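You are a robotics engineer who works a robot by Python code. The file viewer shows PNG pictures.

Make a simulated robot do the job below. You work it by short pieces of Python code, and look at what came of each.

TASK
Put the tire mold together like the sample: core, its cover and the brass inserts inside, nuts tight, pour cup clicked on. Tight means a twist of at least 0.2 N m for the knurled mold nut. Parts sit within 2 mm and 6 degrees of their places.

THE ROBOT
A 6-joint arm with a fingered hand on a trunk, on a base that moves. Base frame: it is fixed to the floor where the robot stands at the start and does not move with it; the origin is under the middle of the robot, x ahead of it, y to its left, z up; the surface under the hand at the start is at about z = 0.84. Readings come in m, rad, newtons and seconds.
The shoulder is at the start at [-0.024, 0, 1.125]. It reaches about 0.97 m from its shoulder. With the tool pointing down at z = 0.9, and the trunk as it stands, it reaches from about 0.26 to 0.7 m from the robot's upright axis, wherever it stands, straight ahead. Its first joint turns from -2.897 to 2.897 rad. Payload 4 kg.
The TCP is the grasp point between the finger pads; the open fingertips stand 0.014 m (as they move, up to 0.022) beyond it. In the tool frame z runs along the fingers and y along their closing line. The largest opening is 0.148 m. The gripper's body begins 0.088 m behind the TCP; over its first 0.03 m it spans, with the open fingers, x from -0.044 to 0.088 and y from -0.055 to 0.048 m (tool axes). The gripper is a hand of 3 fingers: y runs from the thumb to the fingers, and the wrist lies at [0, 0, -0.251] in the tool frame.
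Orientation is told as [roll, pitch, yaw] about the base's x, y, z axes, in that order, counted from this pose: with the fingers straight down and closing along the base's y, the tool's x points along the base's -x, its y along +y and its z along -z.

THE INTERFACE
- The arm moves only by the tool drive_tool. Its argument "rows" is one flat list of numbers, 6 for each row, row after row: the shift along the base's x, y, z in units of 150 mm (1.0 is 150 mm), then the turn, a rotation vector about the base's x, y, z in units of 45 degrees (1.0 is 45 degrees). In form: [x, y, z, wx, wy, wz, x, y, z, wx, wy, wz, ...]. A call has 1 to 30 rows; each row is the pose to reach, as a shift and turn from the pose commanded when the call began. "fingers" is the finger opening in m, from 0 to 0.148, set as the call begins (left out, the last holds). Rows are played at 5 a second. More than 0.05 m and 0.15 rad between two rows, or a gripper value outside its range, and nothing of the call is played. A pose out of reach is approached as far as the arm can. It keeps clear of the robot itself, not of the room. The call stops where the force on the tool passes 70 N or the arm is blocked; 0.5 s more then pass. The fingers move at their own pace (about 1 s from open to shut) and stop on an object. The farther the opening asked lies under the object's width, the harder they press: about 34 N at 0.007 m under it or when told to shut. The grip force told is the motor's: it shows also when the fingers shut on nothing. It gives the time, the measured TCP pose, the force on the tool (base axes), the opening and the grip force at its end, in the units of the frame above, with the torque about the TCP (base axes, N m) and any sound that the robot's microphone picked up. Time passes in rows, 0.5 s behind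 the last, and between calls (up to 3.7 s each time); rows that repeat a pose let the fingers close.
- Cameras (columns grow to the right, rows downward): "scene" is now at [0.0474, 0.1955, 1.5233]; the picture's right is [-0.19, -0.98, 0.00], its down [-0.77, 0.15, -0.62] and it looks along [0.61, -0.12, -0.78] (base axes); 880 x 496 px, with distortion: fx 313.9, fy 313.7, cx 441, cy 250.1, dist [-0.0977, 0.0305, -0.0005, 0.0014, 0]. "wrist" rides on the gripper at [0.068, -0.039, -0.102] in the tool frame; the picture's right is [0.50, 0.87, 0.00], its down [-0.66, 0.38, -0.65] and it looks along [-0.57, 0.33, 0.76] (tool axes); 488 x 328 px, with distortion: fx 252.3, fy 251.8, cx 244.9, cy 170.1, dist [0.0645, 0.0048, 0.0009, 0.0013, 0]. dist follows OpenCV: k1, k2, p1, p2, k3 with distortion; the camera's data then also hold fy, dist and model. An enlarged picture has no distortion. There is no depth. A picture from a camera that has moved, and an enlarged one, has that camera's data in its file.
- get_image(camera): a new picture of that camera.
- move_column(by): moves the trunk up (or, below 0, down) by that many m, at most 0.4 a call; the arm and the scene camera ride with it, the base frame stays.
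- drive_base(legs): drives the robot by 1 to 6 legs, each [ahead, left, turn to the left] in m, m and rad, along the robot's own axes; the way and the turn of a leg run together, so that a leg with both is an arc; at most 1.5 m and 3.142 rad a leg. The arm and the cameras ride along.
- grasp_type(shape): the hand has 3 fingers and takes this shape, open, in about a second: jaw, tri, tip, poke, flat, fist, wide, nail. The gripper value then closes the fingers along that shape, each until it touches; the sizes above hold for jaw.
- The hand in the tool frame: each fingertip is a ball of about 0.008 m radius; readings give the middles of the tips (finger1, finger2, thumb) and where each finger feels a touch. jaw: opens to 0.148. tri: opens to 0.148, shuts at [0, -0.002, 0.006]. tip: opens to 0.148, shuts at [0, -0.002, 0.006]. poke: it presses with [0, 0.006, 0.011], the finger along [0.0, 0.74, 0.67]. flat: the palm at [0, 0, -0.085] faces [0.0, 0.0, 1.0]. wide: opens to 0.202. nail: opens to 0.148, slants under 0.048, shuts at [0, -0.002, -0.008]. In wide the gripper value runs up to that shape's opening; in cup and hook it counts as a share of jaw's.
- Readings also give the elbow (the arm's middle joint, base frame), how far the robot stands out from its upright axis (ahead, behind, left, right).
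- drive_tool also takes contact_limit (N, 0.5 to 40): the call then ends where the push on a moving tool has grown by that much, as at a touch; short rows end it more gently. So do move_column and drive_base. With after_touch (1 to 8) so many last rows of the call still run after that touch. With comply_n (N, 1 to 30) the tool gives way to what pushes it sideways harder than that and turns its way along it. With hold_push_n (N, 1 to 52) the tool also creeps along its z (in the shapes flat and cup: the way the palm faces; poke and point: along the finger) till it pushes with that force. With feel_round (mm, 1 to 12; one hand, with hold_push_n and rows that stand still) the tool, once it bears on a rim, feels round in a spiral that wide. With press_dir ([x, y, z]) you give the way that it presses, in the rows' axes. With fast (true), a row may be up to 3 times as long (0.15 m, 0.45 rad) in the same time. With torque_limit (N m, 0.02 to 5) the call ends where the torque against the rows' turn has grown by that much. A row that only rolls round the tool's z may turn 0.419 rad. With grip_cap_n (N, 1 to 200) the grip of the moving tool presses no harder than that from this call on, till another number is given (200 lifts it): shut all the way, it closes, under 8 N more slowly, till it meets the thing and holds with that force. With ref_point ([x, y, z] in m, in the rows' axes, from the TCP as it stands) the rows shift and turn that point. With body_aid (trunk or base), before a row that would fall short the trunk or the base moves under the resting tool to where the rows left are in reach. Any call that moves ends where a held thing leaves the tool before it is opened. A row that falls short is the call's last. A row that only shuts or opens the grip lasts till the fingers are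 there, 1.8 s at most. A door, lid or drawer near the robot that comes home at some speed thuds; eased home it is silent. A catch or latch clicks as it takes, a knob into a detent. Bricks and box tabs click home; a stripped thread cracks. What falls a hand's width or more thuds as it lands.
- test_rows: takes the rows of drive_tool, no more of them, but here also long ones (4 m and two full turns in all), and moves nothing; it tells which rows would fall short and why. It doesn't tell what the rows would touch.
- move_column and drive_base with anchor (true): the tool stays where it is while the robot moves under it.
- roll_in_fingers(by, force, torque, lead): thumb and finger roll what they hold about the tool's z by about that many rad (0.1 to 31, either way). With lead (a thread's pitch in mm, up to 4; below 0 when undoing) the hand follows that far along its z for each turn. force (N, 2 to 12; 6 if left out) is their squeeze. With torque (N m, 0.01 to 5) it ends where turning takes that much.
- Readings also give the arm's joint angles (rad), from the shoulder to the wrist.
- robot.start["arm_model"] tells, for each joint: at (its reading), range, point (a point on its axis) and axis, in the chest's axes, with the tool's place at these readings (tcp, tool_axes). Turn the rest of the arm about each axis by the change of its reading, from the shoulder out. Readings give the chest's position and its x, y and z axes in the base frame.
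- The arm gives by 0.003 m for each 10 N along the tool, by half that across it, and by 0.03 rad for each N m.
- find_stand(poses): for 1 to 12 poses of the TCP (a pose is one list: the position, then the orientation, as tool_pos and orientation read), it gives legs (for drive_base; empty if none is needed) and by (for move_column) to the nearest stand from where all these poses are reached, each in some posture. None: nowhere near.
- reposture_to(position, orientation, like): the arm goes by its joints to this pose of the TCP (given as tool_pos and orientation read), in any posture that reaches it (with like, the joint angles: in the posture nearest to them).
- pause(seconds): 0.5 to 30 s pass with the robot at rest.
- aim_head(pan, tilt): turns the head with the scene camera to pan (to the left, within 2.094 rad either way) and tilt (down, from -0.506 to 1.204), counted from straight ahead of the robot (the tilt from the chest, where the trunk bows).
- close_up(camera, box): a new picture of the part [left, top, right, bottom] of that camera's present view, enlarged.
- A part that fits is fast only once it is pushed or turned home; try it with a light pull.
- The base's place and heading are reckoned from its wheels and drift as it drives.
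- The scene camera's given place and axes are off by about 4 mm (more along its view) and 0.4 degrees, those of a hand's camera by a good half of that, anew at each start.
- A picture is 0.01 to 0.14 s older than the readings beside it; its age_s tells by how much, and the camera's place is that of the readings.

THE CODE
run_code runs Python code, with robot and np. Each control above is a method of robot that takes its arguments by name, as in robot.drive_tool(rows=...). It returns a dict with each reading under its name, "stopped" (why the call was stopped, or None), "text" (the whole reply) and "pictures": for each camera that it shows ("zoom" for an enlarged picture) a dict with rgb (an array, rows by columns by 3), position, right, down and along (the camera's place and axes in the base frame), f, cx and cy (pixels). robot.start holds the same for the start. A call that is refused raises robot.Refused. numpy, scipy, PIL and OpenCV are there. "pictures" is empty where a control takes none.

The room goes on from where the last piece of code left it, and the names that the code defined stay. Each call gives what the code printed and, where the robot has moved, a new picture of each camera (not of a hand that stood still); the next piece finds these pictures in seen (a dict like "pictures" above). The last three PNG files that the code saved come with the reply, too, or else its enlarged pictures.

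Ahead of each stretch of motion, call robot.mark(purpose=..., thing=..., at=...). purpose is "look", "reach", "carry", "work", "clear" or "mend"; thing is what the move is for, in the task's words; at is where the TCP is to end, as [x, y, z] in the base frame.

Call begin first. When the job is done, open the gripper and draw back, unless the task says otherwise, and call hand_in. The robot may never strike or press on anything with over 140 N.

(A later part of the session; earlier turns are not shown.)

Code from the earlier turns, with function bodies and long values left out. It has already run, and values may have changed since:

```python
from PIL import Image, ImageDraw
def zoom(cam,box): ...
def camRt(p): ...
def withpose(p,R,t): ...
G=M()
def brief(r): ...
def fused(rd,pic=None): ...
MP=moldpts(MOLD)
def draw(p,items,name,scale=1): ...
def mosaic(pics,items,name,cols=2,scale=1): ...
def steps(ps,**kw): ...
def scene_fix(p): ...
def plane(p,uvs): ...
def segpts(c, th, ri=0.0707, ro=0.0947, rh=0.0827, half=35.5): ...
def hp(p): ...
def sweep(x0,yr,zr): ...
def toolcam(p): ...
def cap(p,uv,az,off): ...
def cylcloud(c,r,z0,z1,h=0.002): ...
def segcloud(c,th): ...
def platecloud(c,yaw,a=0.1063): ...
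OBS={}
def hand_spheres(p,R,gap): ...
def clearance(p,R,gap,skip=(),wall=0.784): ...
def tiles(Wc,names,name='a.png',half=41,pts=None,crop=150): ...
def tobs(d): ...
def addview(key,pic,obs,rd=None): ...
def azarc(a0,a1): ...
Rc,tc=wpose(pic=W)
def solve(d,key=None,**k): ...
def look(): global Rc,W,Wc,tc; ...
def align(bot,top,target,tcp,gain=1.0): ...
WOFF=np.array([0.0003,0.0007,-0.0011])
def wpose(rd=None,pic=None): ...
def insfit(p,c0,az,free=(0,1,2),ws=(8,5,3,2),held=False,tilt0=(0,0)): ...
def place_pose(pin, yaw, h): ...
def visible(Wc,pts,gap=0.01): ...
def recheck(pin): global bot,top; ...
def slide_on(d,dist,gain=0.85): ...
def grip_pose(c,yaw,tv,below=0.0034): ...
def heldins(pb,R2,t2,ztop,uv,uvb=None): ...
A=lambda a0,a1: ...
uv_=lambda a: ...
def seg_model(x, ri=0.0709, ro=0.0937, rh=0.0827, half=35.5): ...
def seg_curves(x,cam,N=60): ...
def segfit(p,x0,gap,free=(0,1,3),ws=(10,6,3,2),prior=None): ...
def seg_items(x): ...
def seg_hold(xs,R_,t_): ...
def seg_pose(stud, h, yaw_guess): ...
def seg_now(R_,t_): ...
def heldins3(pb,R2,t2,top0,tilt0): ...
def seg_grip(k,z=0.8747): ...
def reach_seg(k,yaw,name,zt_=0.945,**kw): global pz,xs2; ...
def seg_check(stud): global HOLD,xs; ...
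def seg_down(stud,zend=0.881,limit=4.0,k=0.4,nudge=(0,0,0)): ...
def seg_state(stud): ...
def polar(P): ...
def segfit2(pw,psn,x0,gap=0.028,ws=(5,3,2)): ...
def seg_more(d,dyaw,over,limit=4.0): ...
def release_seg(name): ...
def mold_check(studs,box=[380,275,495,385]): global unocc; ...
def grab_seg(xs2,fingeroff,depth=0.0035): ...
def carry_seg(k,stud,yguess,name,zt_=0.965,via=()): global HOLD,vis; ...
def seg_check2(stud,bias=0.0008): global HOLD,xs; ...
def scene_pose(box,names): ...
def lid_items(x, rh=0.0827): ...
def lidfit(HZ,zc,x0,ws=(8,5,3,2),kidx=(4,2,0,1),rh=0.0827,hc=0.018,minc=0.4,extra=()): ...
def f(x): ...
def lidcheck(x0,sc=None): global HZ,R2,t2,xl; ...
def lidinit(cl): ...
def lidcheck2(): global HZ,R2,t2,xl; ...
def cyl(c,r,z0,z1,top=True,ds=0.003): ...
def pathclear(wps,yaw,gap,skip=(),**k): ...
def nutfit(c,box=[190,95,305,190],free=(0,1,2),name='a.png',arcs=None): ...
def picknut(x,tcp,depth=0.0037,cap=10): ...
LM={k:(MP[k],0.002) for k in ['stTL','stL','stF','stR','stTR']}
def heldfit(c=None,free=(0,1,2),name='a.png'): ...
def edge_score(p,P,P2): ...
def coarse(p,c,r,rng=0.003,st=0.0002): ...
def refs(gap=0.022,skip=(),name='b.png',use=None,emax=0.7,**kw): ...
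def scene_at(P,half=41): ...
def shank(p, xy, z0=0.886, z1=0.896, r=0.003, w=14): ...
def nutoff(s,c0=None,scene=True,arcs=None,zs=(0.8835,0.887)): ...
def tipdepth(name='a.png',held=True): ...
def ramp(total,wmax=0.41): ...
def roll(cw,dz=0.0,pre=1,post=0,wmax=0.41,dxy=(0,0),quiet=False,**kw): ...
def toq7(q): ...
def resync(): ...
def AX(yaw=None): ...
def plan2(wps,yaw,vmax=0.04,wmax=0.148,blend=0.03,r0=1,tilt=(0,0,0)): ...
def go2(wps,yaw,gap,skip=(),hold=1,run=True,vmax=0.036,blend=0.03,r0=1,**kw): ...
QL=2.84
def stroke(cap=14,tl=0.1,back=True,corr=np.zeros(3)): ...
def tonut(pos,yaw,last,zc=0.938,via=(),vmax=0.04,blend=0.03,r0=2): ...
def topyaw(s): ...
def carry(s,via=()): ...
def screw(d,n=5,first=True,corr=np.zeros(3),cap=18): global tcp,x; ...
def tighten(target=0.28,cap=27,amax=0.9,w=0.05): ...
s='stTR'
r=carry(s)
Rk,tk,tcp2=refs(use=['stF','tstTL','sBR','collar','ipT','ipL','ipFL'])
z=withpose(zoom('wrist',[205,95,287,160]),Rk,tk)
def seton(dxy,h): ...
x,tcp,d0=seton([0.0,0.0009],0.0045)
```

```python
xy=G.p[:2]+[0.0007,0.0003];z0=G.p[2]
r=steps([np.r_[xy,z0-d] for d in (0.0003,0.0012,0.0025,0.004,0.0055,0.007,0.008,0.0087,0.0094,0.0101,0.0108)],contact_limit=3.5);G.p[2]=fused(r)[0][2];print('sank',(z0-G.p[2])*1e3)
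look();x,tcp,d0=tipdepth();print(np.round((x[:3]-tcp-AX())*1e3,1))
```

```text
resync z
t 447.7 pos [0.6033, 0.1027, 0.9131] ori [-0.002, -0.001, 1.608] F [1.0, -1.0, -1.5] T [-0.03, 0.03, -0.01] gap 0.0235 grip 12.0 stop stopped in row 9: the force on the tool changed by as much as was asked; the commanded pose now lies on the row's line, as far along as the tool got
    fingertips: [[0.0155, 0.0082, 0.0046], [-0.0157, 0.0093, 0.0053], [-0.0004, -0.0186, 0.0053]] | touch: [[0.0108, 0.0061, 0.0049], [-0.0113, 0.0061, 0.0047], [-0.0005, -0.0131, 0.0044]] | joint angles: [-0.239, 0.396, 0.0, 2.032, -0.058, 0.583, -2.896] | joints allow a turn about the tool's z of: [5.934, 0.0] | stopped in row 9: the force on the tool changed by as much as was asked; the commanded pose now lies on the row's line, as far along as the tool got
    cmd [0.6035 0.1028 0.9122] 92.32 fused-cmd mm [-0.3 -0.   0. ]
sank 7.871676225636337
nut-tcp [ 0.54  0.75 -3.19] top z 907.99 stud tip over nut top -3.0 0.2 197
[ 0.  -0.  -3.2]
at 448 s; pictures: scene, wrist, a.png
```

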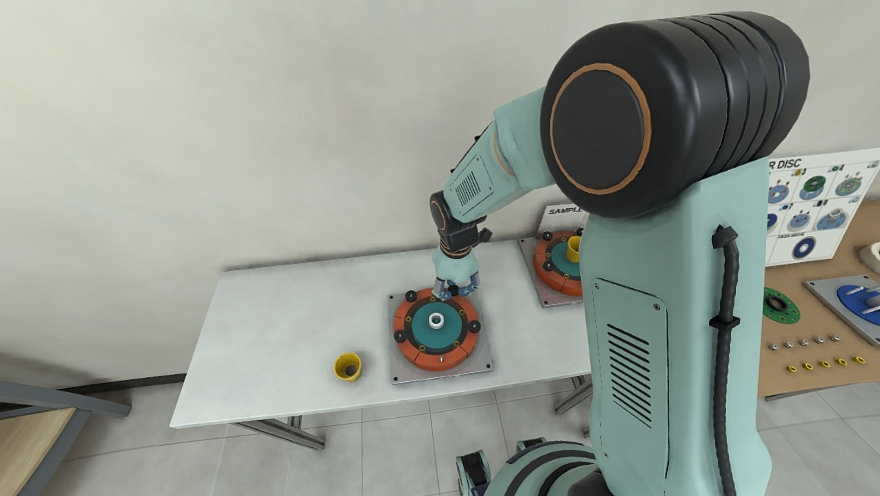

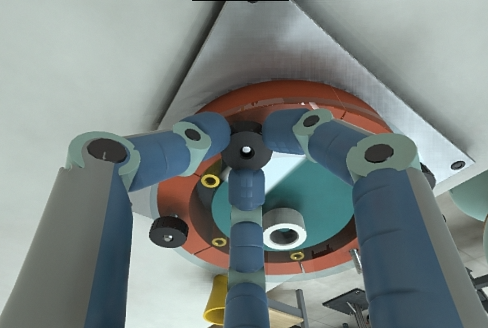

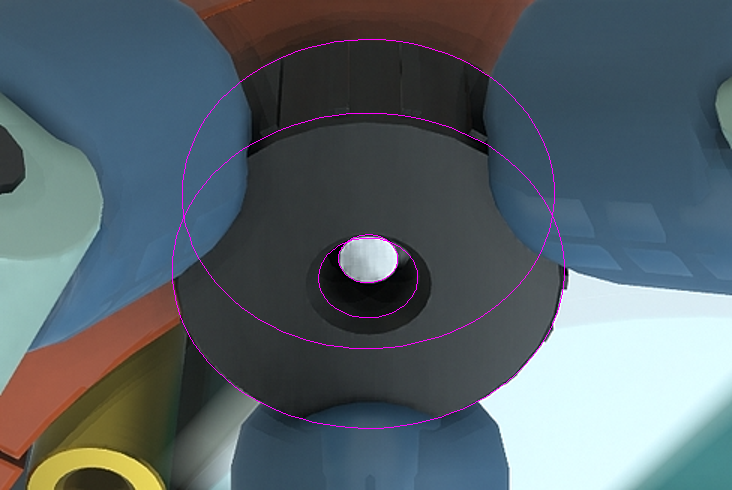

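```python
def laststroke(corr,fast=2.7,target=0.28,cap=27):
    roll(toq7(-QL),fingers=0.034,dxy=corr[:2],dz=corr[2])
    w=[0,0.18,0.36]+[0.4]*int(round((fast-0.54-0.5)/0.4))+[0.3,0.2,0.12];w+=[0.075]*(30-len(w));an=np.cumsum(w)
    rows=[]
    for a in an: rows+=[0,0,-0.001*a/6.283/0.15,0,0,-a/np.radians(45)]
    q0=G.last['joint angles'][6];r=robot.drive_tool(rows=[float(v) for v in rows],fingers=0.0,grip_cap_n=cap,torque_limit=target);G.last=r
    done=an[-1]
    if r['stopped']:
        y=np.degrees(r['orientation'][2]);yq=G.yaw-np.degrees(r['joint angles'][6]-q0);y=yq+(y-yq+180)%360-180;done=np.radians(G.yaw-y)
    G.yaw-=np.degrees(done);G.p[2]-=0.001*done/6.283;print('turned',round(done,2),'of',round(an[-1],2));brief(r);return r
robot.mark(purpose='work',thing='knurled mold nut',at=[float(G.p[0]),float(G.p[1]),0.908])
r,d=screw(d0,n=4,cap=15)
if not r['stopped'] and d>0.0004:
    r=laststroke(G.corr)
    look();x,tcp,d2=tipdepth();print(np.round((x[:3]-tcp-AX())*1e3,1))
```

```text
t 451.3 (+3.6) turned 5.74 yaw -236.3 q7 2.836 pos [0.603, 0.1019, 0.9129] F [2.5, -0.4, -0.9] T [0.03, -0.01, 0.01] gap 0.0224 grip 15.4 stop None
nut-tcp [-0.14  0.8  -3.57] top z 906.86 stud tip over nut top -2.1 0.2 205
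    off axis [-0.2 -0.1 -0.4]
t 455.9 (+4.6) turned -5.68 yaw 88.9 q7 -2.843 pos [0.6033, 0.1026, 0.9123] F [0.9, -0.9, -0.3] T [-0.01, -0.02, -0.01] gap 0.0352 grip 0.1 stop None
t 460.1 (+4.2) turned 5.68 yaw -236.7 q7 2.84 pos [0.6026, 0.103, 0.9119] F [-0.4, -0.1, -0.5] T [0.01, 0.0, 0.0] gap 0.0227 grip 10.7 stop None
nut-tcp [ 0.41  0.4  -3.69] top z 906.44 stud tip over nut top -1.2 0.2 205
    off axis [ 0.4 -0.5 -0.5]
t 464.6 (+4.5) turned -5.68 yaw 88.7 q7 -2.831 pos [0.6027, 0.103, 0.9114] F [0.1, 0.5, -0.5] T [0.02, -0.01, -0.05] gap 0.0335 grip 0.1 stop None
t 468.9 (+4.3) turned 5.67 yaw -236.2 q7 2.831 pos [0.6026, 0.1021, 0.91] F [0.6, 1.2, 0.1] T [0.01, 0.0, 0.02] gap 0.0216 grip 10.0 stop None
nut-tcp [ 0.15  0.62 -3.89] top z 904.57 stud tip over nut top -0.3 0.18 206
    off axis [ 0.1 -0.3 -0.7]
t 473.4 (+4.5) turned -5.67 yaw 88.7 q7 -2.838 pos [0.6024, 0.1021, 0.9098] F [-0.1, -0.5, 0.2] T [-0.02, -0.01, 0.0] gap 0.0341 grip 0.0 stop None
t 477.8 (+4.4) turned 5.68 yaw -236.6 q7 2.84 pos [0.6025, 0.1019, 0.9087] F [0.2, -1.3, 0.1] T [0.01, 0.0, 0.03] gap 0.0211 grip 14.7 stop None
nut-tcp [-0.09  0.8  -4.2 ] top z 903.42 stud tip over nut top 0.9 0.4 159
    off axis [-0.1 -0.1 -1. ]
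t 482.2 (+4.4) turned -5.68 yaw 88.8 q7 -2.833 pos [0.6026, 0.1015, 0.9084] F [0.6, 0.7, -0.4] T [0.0, -0.03, 0.03] gap 0.0346 grip 0.0 stop None
turned 4.26 of 4.26
t 489.1 pos [0.6026, 0.1019, 0.9066] ori [0.0, -0.003, -2.706] F [-0.3, -0.8, 0.0] T [-0.04, 0.03, 0.16] gap 0.0225 grip 26.6 stop None
    fingertips: [[0.0167, 0.0072, 0.0046], [-0.0137, 0.0097, 0.004], [0.0006, -0.017, 0.0048]] | touch: [[0.0124, 0.0057, 0.005], [-0.0095, 0.0068, 0.0048], [0.0015, -0.0129, 0.0044]] | joint angles: [-0.239, 0.41, 0.0, 2.03, -0.061, 0.578, 1.422] | joints allow a turn about the tool's z of: [1.571, -4.363]
nut-tcp [-0.28  0.28 -2.28] top z 902.83 stud tip over nut top 1.2 0.43 170
[ 0.6  0.1 -2.3]
at 489 s; pictures: scene, wrist, a.png
```

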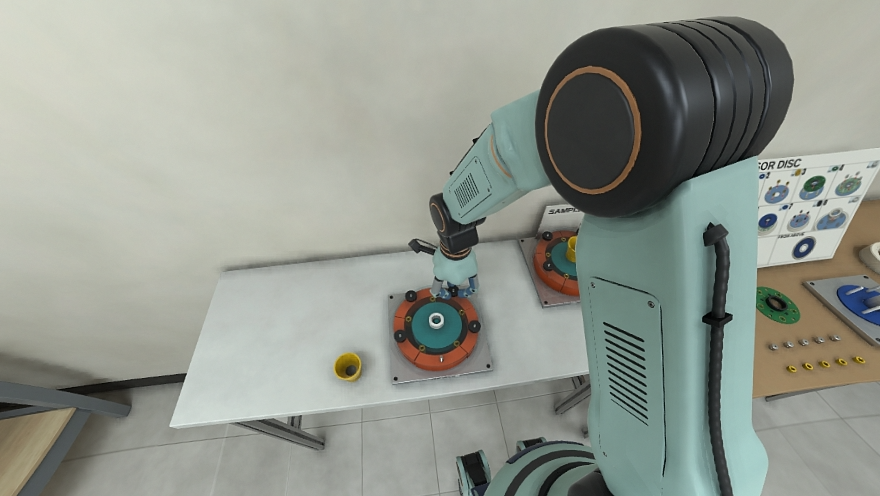

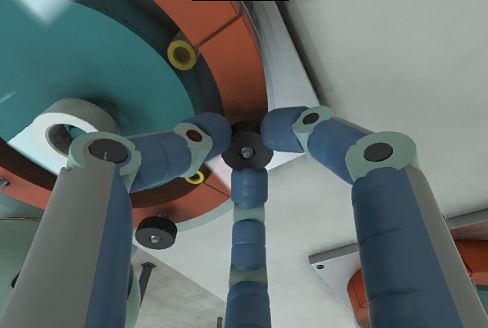

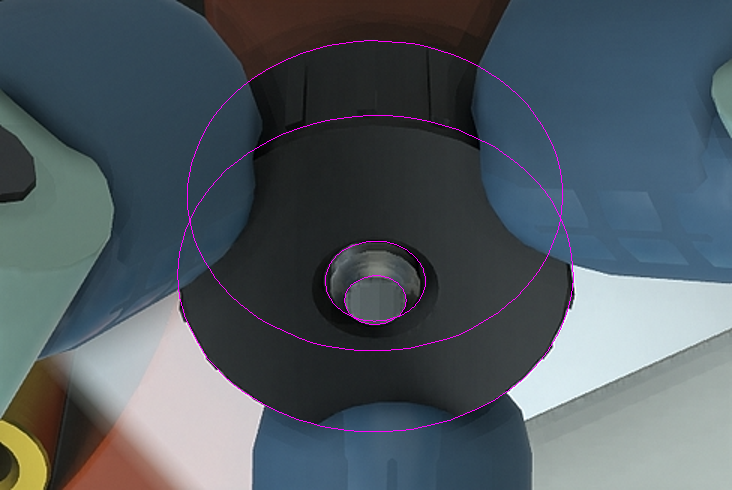

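```python
r=tighten(target=0.29,amax=0.6);print(r['fingertips'])
look();x,tcp,d2=tipdepth();print(np.round((x[:3]-tcp-AX())*1e3,1))
```

```text
t 491.9 (+2.8) turned 0.29 yaw -172.1 q7 1.714 pos [0.603, 0.1021, 0.9067] F [-0.2, 0.1, 0.1] T [-0.01, -0.01, 0.29] gap 0.0224 grip 26.3 stop stopped in row 9: the torque grew by the amount asked; the commanded pose is now the measured one
[[0.0154, 0.0083, 0.0046], [-0.0153, 0.0095, 0.0056], [0.0006, -0.017, 0.0048]]
nut-tcp [-0.51  0.47 -2.38] top z 902.87 stud tip over nut top 1.3 0.48 173
[ 0.3  0.  -2.4]
at 492 s; pictures: scene, wrist, a.png
```

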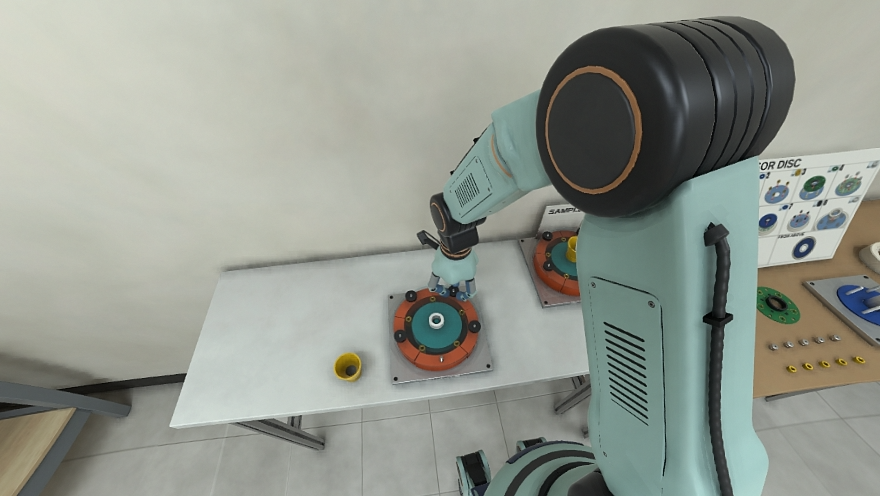

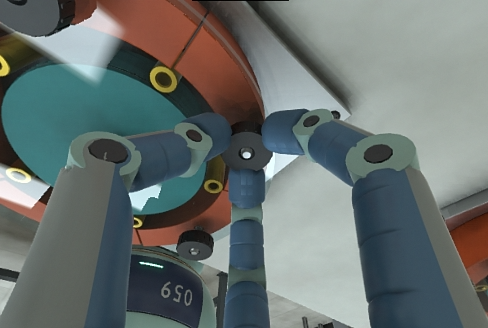

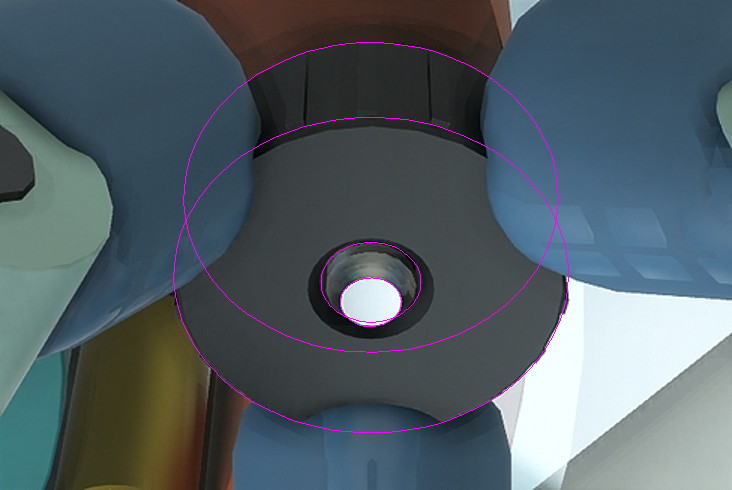

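```python
OBS['nTR']=cyl(MP['stTR'],0.0133,0.8905,0.9025)
n5=np.array([0.5575,-0.380,0.8528])
r=tonut(n5,0,'nTR',zc=0.942,via=[[0.55,-0.2,0.95]],blend=0.035)
z=withpose(zoom('wrist',[190,95,305,190]),Rc,tc)
x,tcp=nutfit(coarse(z,n5,0.013,rng=0.006,st=0.0004))
```

```text
t 493.1 pos [0.6029, 0.1021, 0.9068] ori [-0.002, -0.002, -3.014] F [-0.4, 0.3, -0.5] T [-0.01, 0.01, 0.02] gap 0.0329 grip 0.0 stop None
    mean force: [0.0, -0.17, -0.22] | fingertips: [[0.0197, 0.0119, 0.0055], [-0.0202, 0.0125, 0.0062], [-0.0002, -0.023, 0.0058]] | joint angles: [-0.237, 0.408, 0.0, 2.03, -0.052, 0.578, 1.721] | joints allow a turn about the tool's z of: [1.222, -4.712]
    cmd [0.6035 0.1025 0.9069] -172.12 fused-cmd mm [-0.6 -0.  -0.3]
resync [0.6029 0.1025 0.9067] -172.70237073902047 [0.0018 0.0027 0.    ]
24 [(4, 'lid'), (12, 'lid'), (20, 'studs'), (22, 'studs'), (29, 'studs'), (39, 'lid'), (51, 'lid'), (74, 'lid'), (65, 'sample'), (51, 'sample'), (44, 'sample'), (41, 'sample'), (29, 'sample'), (28, 'sample'), (25, 'sample'), (24, 'sample'), (30, 'sample'), (37, 'sample'), (51, 'sample'), (46, 'nut5'), (29, 'nut5'), (17, 'nut5'), (11, 'nut5'), (9, 'nut5')]
t 498.4 pos [0.5573, -0.3818, 0.8735] ori [0.002, -0.002, -0.003] F [0.1, -1.3, -0.6] T [0.01, -0.02, 0.0] gap 0.0329 grip 0.1 stop None
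    fingertips: [[0.021, 0.0119, 0.0058], [-0.0202, 0.0125, 0.0062], [0.0002, -0.0232, 0.0065]] | joint angles: [0.784, 0.689, 0.0, 1.656, 0.147, 0.707, -2.463] | joints allow a turn about the tool's z of: [5.411, -0.524]
    cmd [ 0.5572 -0.3807  0.874 ] 0 fused-cmd mm [ 0.4 -1.1 -0.7]
nut [ 558.  -379.   852.4] tilt [0. 0.] 0.21 218 nut-tcp [  0.56   2.29 -19.76]
at 498 s; pictures: scene, wrist, a.png
```

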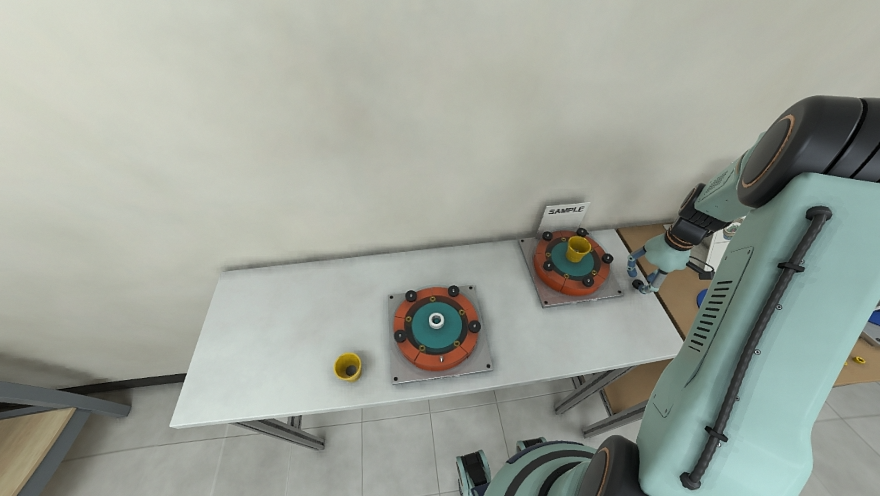

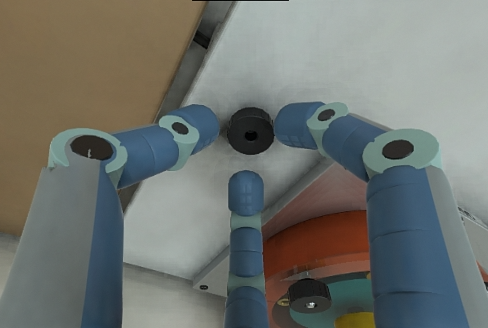

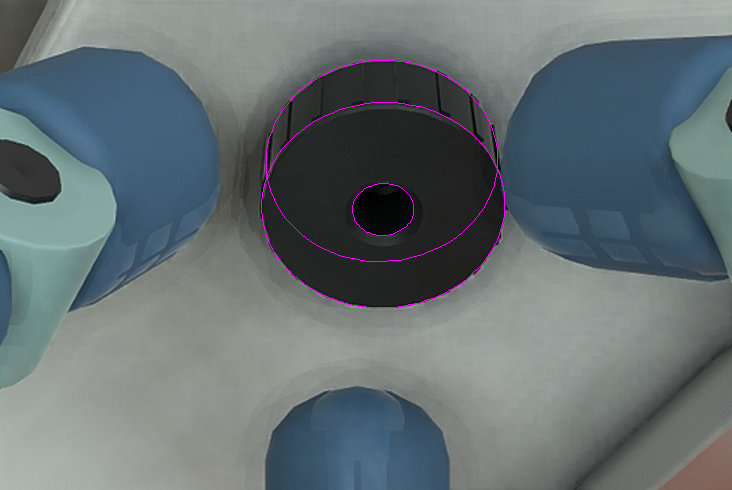

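```python
spA=scene_pose([380,275,495,385],['sBL','sBR','sTR','sTL'])
spS=withpose(zoom('scene',[520,222,630,305]),*camRt(spA))
spC=withpose(zoom('scene',[308,344,390,390]),*camRt(spA))
spS2=withpose(zoom('scene',[537,226,619,272]),*camRt(spA))
mosaic([spA,spS,spC,spS2],[[]]*4,'b.png')
zS=withpose(zoom('wrist',[270,255,380,328]),Rc,tc);Image.fromarray(zS['rgb']).resize((976,648),Image.BICUBIC).save('c.png')
r=picknut(np.r_[x[:3]-AX(),0,0],tcp,depth=0.0042,cap=12)
x,tcp=heldfit(AX()+[0,0,-0.003]);G.nrel=x[:3]-tcp;print('off axis',(G.nrel-AX())*1e3)
```

```text
pnp d [-0.08 -0.03  0.13  0.   -0.   -0.01] res [-0.1  0.   0.3  0.2  0.1  0.1 -0.2 -0.4]
t 499.7 pos [0.5576, -0.3788, 0.859] ori [0.002, -0.002, -0.005] F [0.2, -0.4, -0.9] T [0.0, 0.01, -0.06] gap 0.0329 grip 0.0 stop None
    fingertips: [[0.021, 0.0119, 0.0058], [-0.0202, 0.0125, 0.0062], [0.0002, -0.0232, 0.0065]] | joint angles: [0.777, 0.712, 0.0, 1.667, 0.152, 0.675, -2.461] | joints allow a turn about the tool's z of: [5.411, -0.524]
    cmd [ 0.557  -0.3785  0.8581] 0 fused-cmd mm [0.4 0.3 0.2]
t 501.5 pos [0.5578, -0.3791, 0.8586] ori [0.002, -0.002, -0.005] F [-0.2, 0.8, -0.7] T [-0.03, 0.01, 0.01] gap 0.022 grip 8.7 stop None
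    mean force: [0.1, -0.22, 0.19] | fingertips: [[0.0156, 0.0097, 0.0047], [-0.015, 0.009, 0.0065], [-0.0002, -0.018, 0.0042]] | touch: [[0.0114, 0.0073, 0.0043], [-0.0113, 0.0072, 0.0062], [-0.0008, -0.0119, 0.0055]] | joint angles: [0.777, 0.712, 0.0, 1.667, 0.152, 0.674, -2.461] | joints allow a turn about the tool's z of: [5.411, -0.524]
    cmd [ 0.557  -0.3785  0.8581] 0 fused-cmd mm [ 0.6  0.  -0. ]
nut-tcp [ 0.22 -0.03 -4.09] tilt [0. 0.] 0.28 247
off axis [-0.5507  0.5052 -4.0915]
at 502 s; pictures: scene, wrist, b.png, c.png, a.png
```

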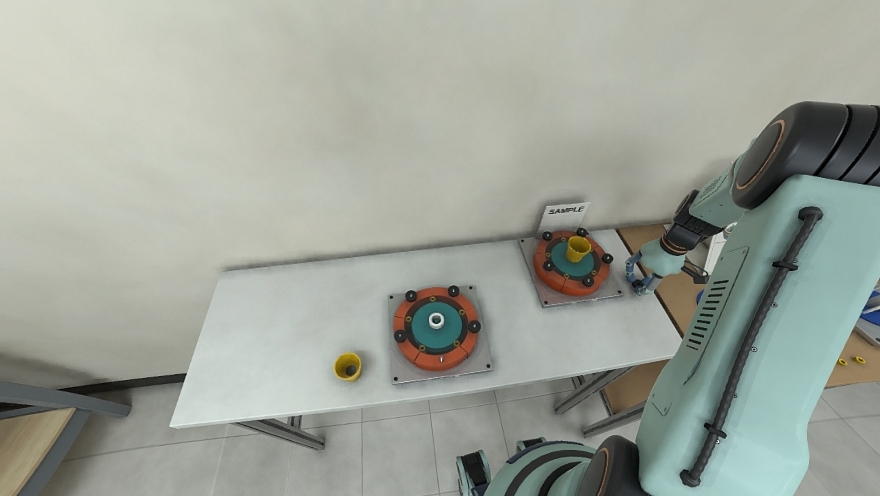

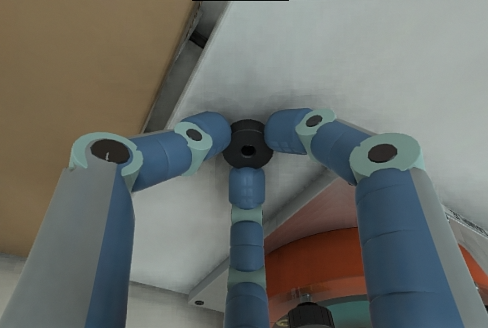

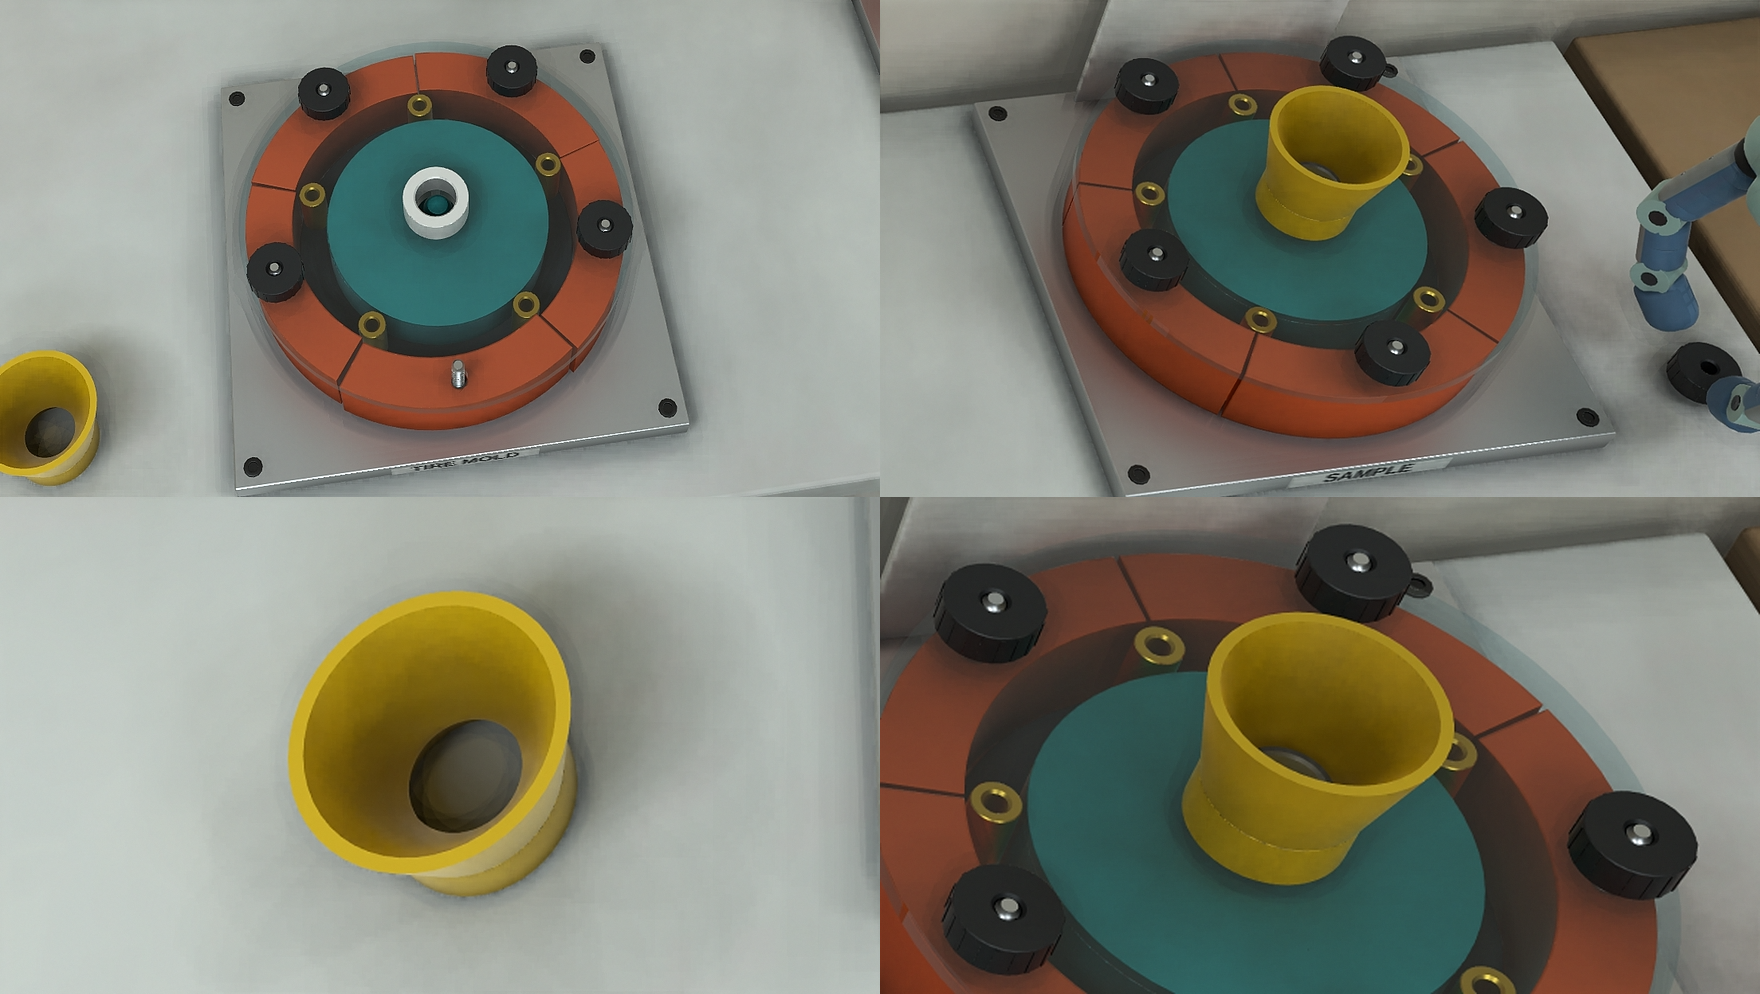

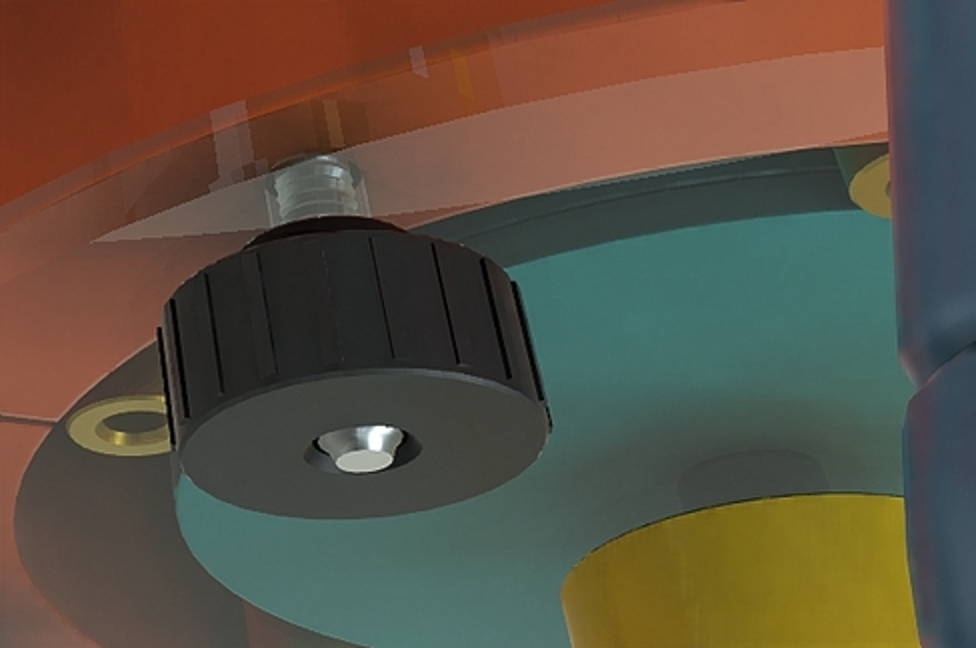

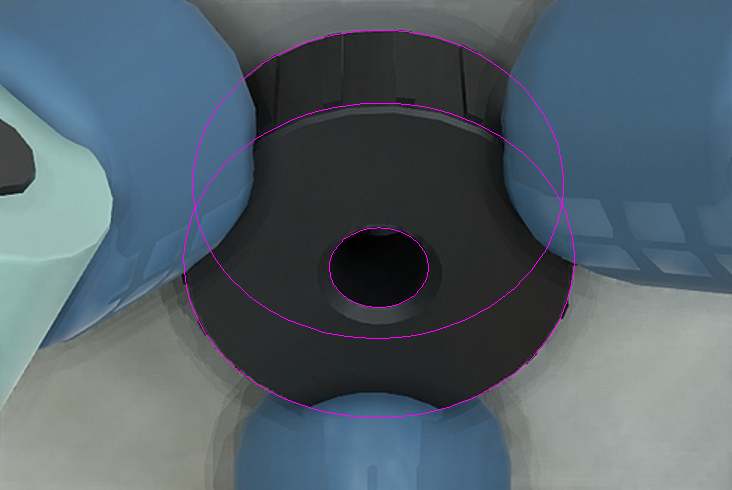

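```python
del OBS['nut5']
LM.pop('stTR',None);LM['tstTR']=(MP['stTR'],0.002)
s='stF';yw=topyaw(s)-1.5;tg=np.r_[MP[s][:2]+[0,0.0003],0.9255];p0=G.p.copy()
wps=[p0+[0,0,0.02],np.r_[p0[:2]+[-0.012,0.01],0.942],[0.50,-0.18,0.95],np.r_[tg[:2],0.944],tg]
ps,Rs=plan2(wps,yw,r0=3,vmax=0.04);cl=[clearance(p+WOFF,R,0.022)[0] for p,R in zip(ps,Rs)];assert min(cl)[0]>0.005,cl
robot.mark(purpose='carry',thing='knurled mold nut',at=[float(tg[0]),float(tg[1]),0.913])
r=go2(wps,yw,0.022,r0=3,hold=2,vmax=0.04)
look()
x,tcp=heldfit(AX()+[0,0,-0.004]);G.nrel=x[:3]-tcp;print('off axis',(G.nrel-AX())*1e3)
Rk,tk,tcp2=refs(skip=(s,'collar'));print('by landmarks',np.round((G.nrel+tcp2-MP[s]-[0,0,0.0126])*1e3,2))
z=withpose(zoom('wrist',[205,95,287,160]),Rk,tk)
draw(z,[('circ',np.r_[MP[s][:2],zz],0.003) for zz in (0.8827,0.8887,0.9028)],'c.png',1.5)
```

```text
21 [(30, 'splate'), (33, 'sample'), (39, 'sample'), (50, 'sample'), (55, 'sample'), (48, 'sample'), (41, 'sample'), (37, 'sample'), (44, 'sample'), (59, 'sample'), (78, 'sample'), (93, 'splate'), (82, 'nR'), (55, 'nR'), (39, 'nR'), (27, 'nR'), (32, 'studs'), (24, 'studs'), (23, 'studs'), (16, 'studs'), (13, 'studs')]
t 506.3 pos [0.4567, 0.1596, 0.9257] ori [-0.003, -0.002, 1.859] F [0.3, 0.0, 0.5] T [0.0, 0.02, 0.01] gap 0.0217 grip 12.1 stop None
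    mean force: [0.23, -0.06, -0.07] | fingertips: [[0.0156, 0.0097, 0.0047], [-0.0143, 0.0082, 0.0045], [-0.0005, -0.0167, 0.0049]] | touch: [[0.0121, 0.0059, 0.0051], [-0.0114, 0.0064, 0.0059], [0.0001, -0.0125, 0.0057]] | joint angles: [-0.524, 0.176, 0.0, 2.41, -0.154, 0.443, -2.773] | joints allow a turn about the tool's z of: [5.76, -0.175]
    cmd [0.4563 0.1589 0.9255] 106.57 fused-cmd mm [ 0.3  0.7 -0.2]
nut-tcp [ 2.8  -1.67  1.98] tilt [0. 0.] 0.55 127
off axis [ 2.5096 -2.5664  1.9783]
ipL [0.11 1.4 ] 0.35 116 True | ipFL [0.38 1.37] 0.25 96 True | ipFR [0.52 1.65] 0.61 111 True | tstL [0.15 2.15] 0.1 63 False | 
pnp d [-0.36 -1.66  0.55 -0.4   0.15 -0.74] res [-0.1 -0.4 -0.2 -0.1  0.5  0.4]
tcp by picture [456.23 157.99 925.2 ] by readings [456.57 159.64 924.67] cmd+W [456.55 159.56 924.4 ]
by landmarks [ 2.78 -2.25 10.74]
at 506 s; pictures: scene, wrist, a.png, b.png, c.png
```

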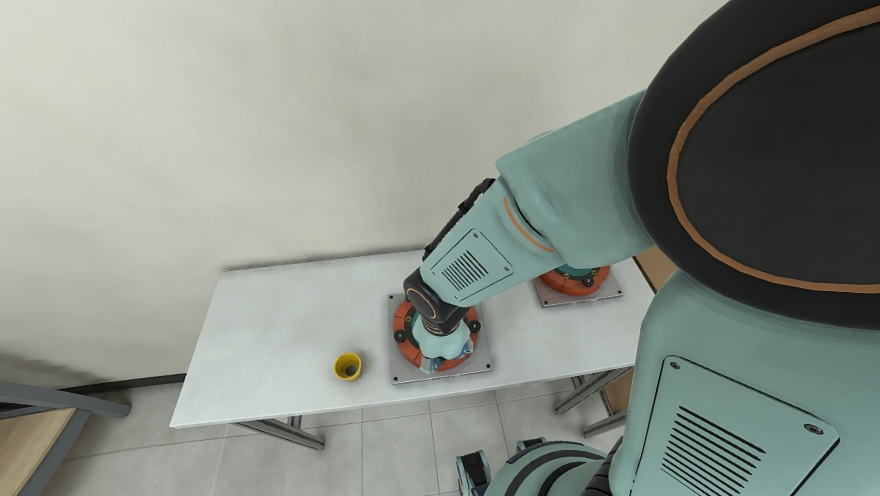

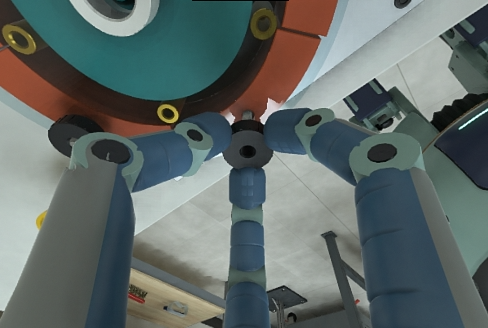

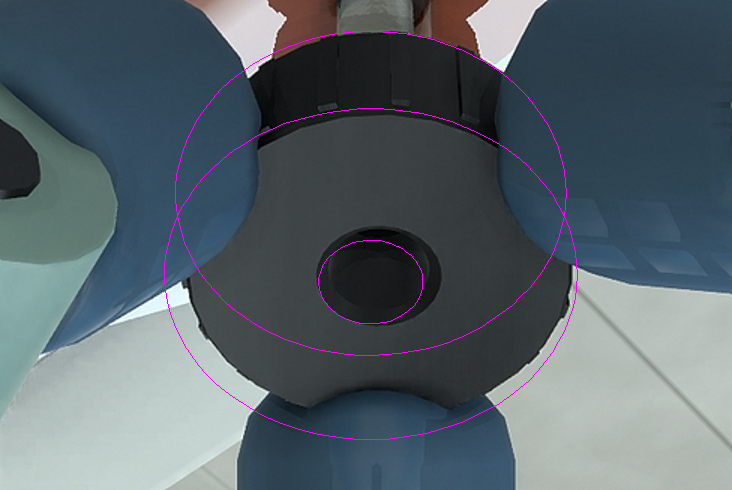

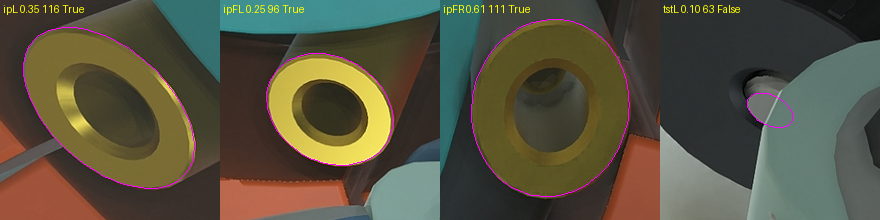

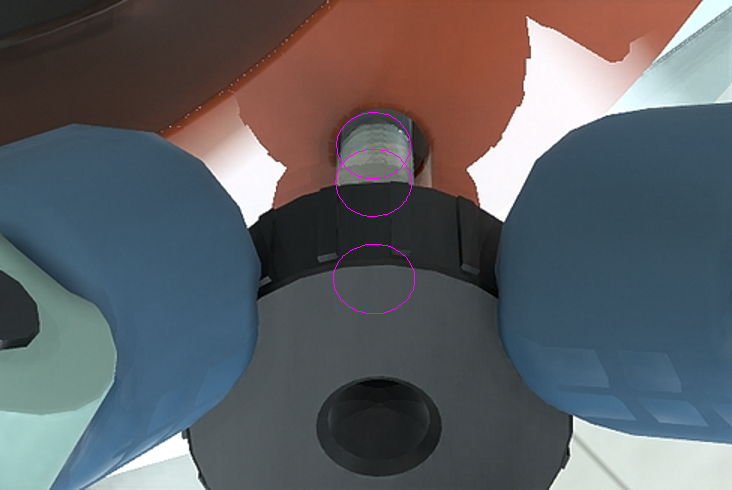

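```python
x,tcp,_=tipdepth();G.nrel=x[:3]-tcp
x,tcp=heldfit(G.nrel,name='b.png');G.nrel=x[:3]-tcp;print('off axis',(G.nrel-AX())*1e3)
print('by landmarks',np.round((G.nrel+tcp2-MP[s]-[0,0,0.0126])*1e3,2))
```

```text
nut-tcp [-0.04  0.31 -3.98] top z 920.68 stud tip over nut top -3.2 0.29 197
nut-tcp [-0.04  0.21 -3.89] tilt [0. 0.] 0.39 230
off axis [-0.33   -0.6863 -3.8877]
by landmarks [-0.06 -0.37  4.88]
at 506 s; pictures: a.png, b.png
```

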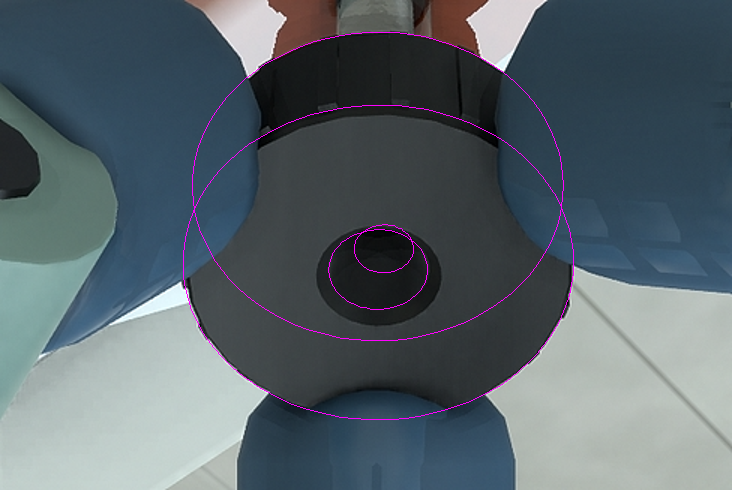

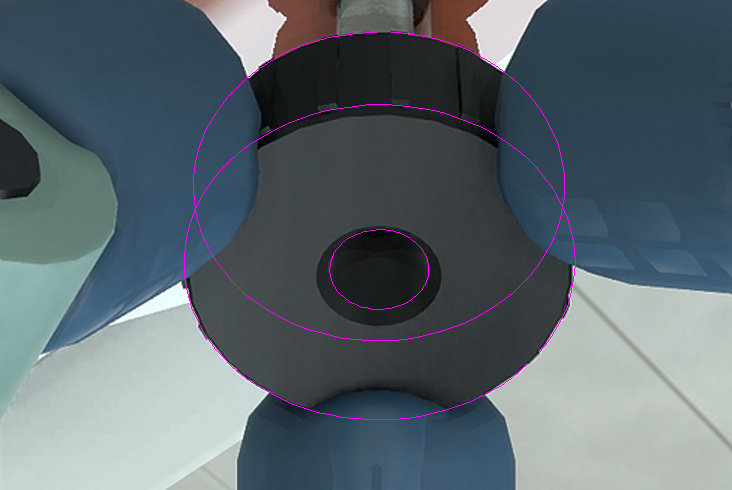

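```python
x,tcp,d0=seton([0.0004,0.0001],0.0042);print(np.round((x[:3]-tcp-AX())*1e3,1))
```

```text
resync z
t 507.9 pos [0.4564, 0.1591, 0.9218] ori [-0.001, -0.002, 1.857] F [-1.8, 0.2, -1.1] T [-0.04, 0.02, -0.01] gap 0.0222 grip 11.8 stop stopped in row 6: the force on the tool changed by as much as was asked; the commanded pose now lies on the row's line, as far along as the tool got
    fingertips: [[0.0156, 0.0097, 0.0047], [-0.0143, 0.0082, 0.0045], [-0.0005, -0.0167, 0.0049]] | touch: [[0.0111, 0.0062, 0.0041], [-0.0113, 0.0073, 0.006], [0.0004, -0.0127, 0.0049]] | joint angles: [-0.52, 0.188, 0.0, 2.412, -0.157, 0.428, -2.772] | joints allow a turn about the tool's z of: [5.76, -0.175] | stopped in row 6: the force on the tool changed by as much as was asked; the commanded pose now lies on the row's line, as far along as the tool got
    cmd [0.4567 0.159  0.9212] 106.57 fused-cmd mm [0.1 0.  0. ]
sank 4.3 expected 13.9
nut-tcp [-0.18  0.35 -3.92] top z 916.09 stud tip over nut top -3.3 0.3 206
[-0.5 -0.5 -3.9]
at 508 s; pictures: scene, wrist, a.png
```

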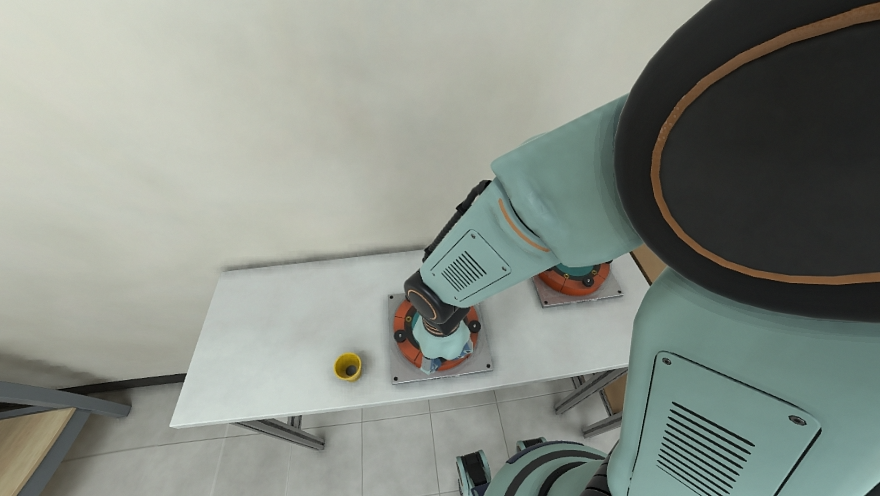

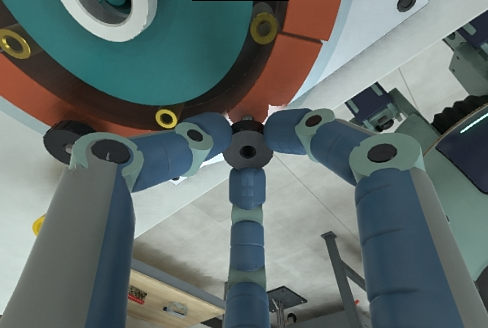

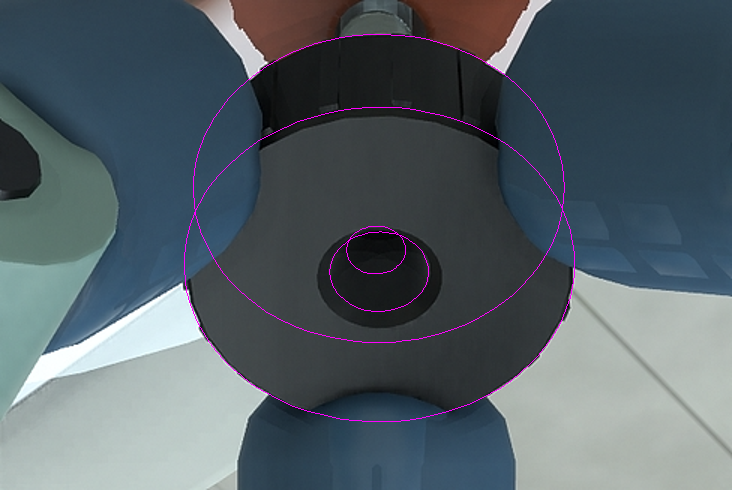

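```python
xy=G.p[:2]+[-0.0005,0.0003];z0=G.p[2]
r=steps([np.r_[xy,z0-d] for d in (0.0003,0.0012,0.0025,0.004,0.0055,0.007,0.008,0.0087,0.0094,0.0101,0.0108)],contact_limit=3.5);G.p[2]=fused(r)[0][2];print('sank',(z0-G.p[2])*1e3)
look();x,tcp,d0=tipdepth();print(np.round((x[:3]-tcp-AX())*1e3,1))
```

```text
resync z
t 510.2 pos [0.4554, 0.1597, 0.9137] ori [-0.001, -0.002, 1.857] F [-2.0, 1.5, -1.8] T [0.03, 0.04, -0.03] gap 0.0219 grip 12.3 stop stopped in row 9: the force on the tool changed by as much as was asked; the commanded pose now lies on the row's line, as far along as the tool got
    fingertips: [[0.0156, 0.0097, 0.0047], [-0.0151, 0.0084, 0.0062], [-0.0005, -0.0167, 0.0049]] | touch: [[0.0117, 0.0063, 0.0039], [-0.0108, 0.0071, 0.0058], [-0.0001, -0.0124, 0.0047]] | joint angles: [-0.52, 0.213, 0.0, 2.414, -0.166, 0.401, -2.763] | joints allow a turn about the tool's z of: [5.76, -0.175] | stopped in row 9: the force on the tool changed by as much as was asked; the commanded pose now lies on the row's line, as far along as the tool got
    cmd [0.4562 0.1593 0.9129] 106.57 fused-cmd mm [0.1 0.5 0. ]
sank 8.278648474666195
nut-tcp [-0.34  0.52 -4.19] top z 907.72 stud tip over nut top -3.0 0.2 197
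[-0.6 -0.4 -4.2]
at 510 s; pictures: scene, wrist, a.png
```

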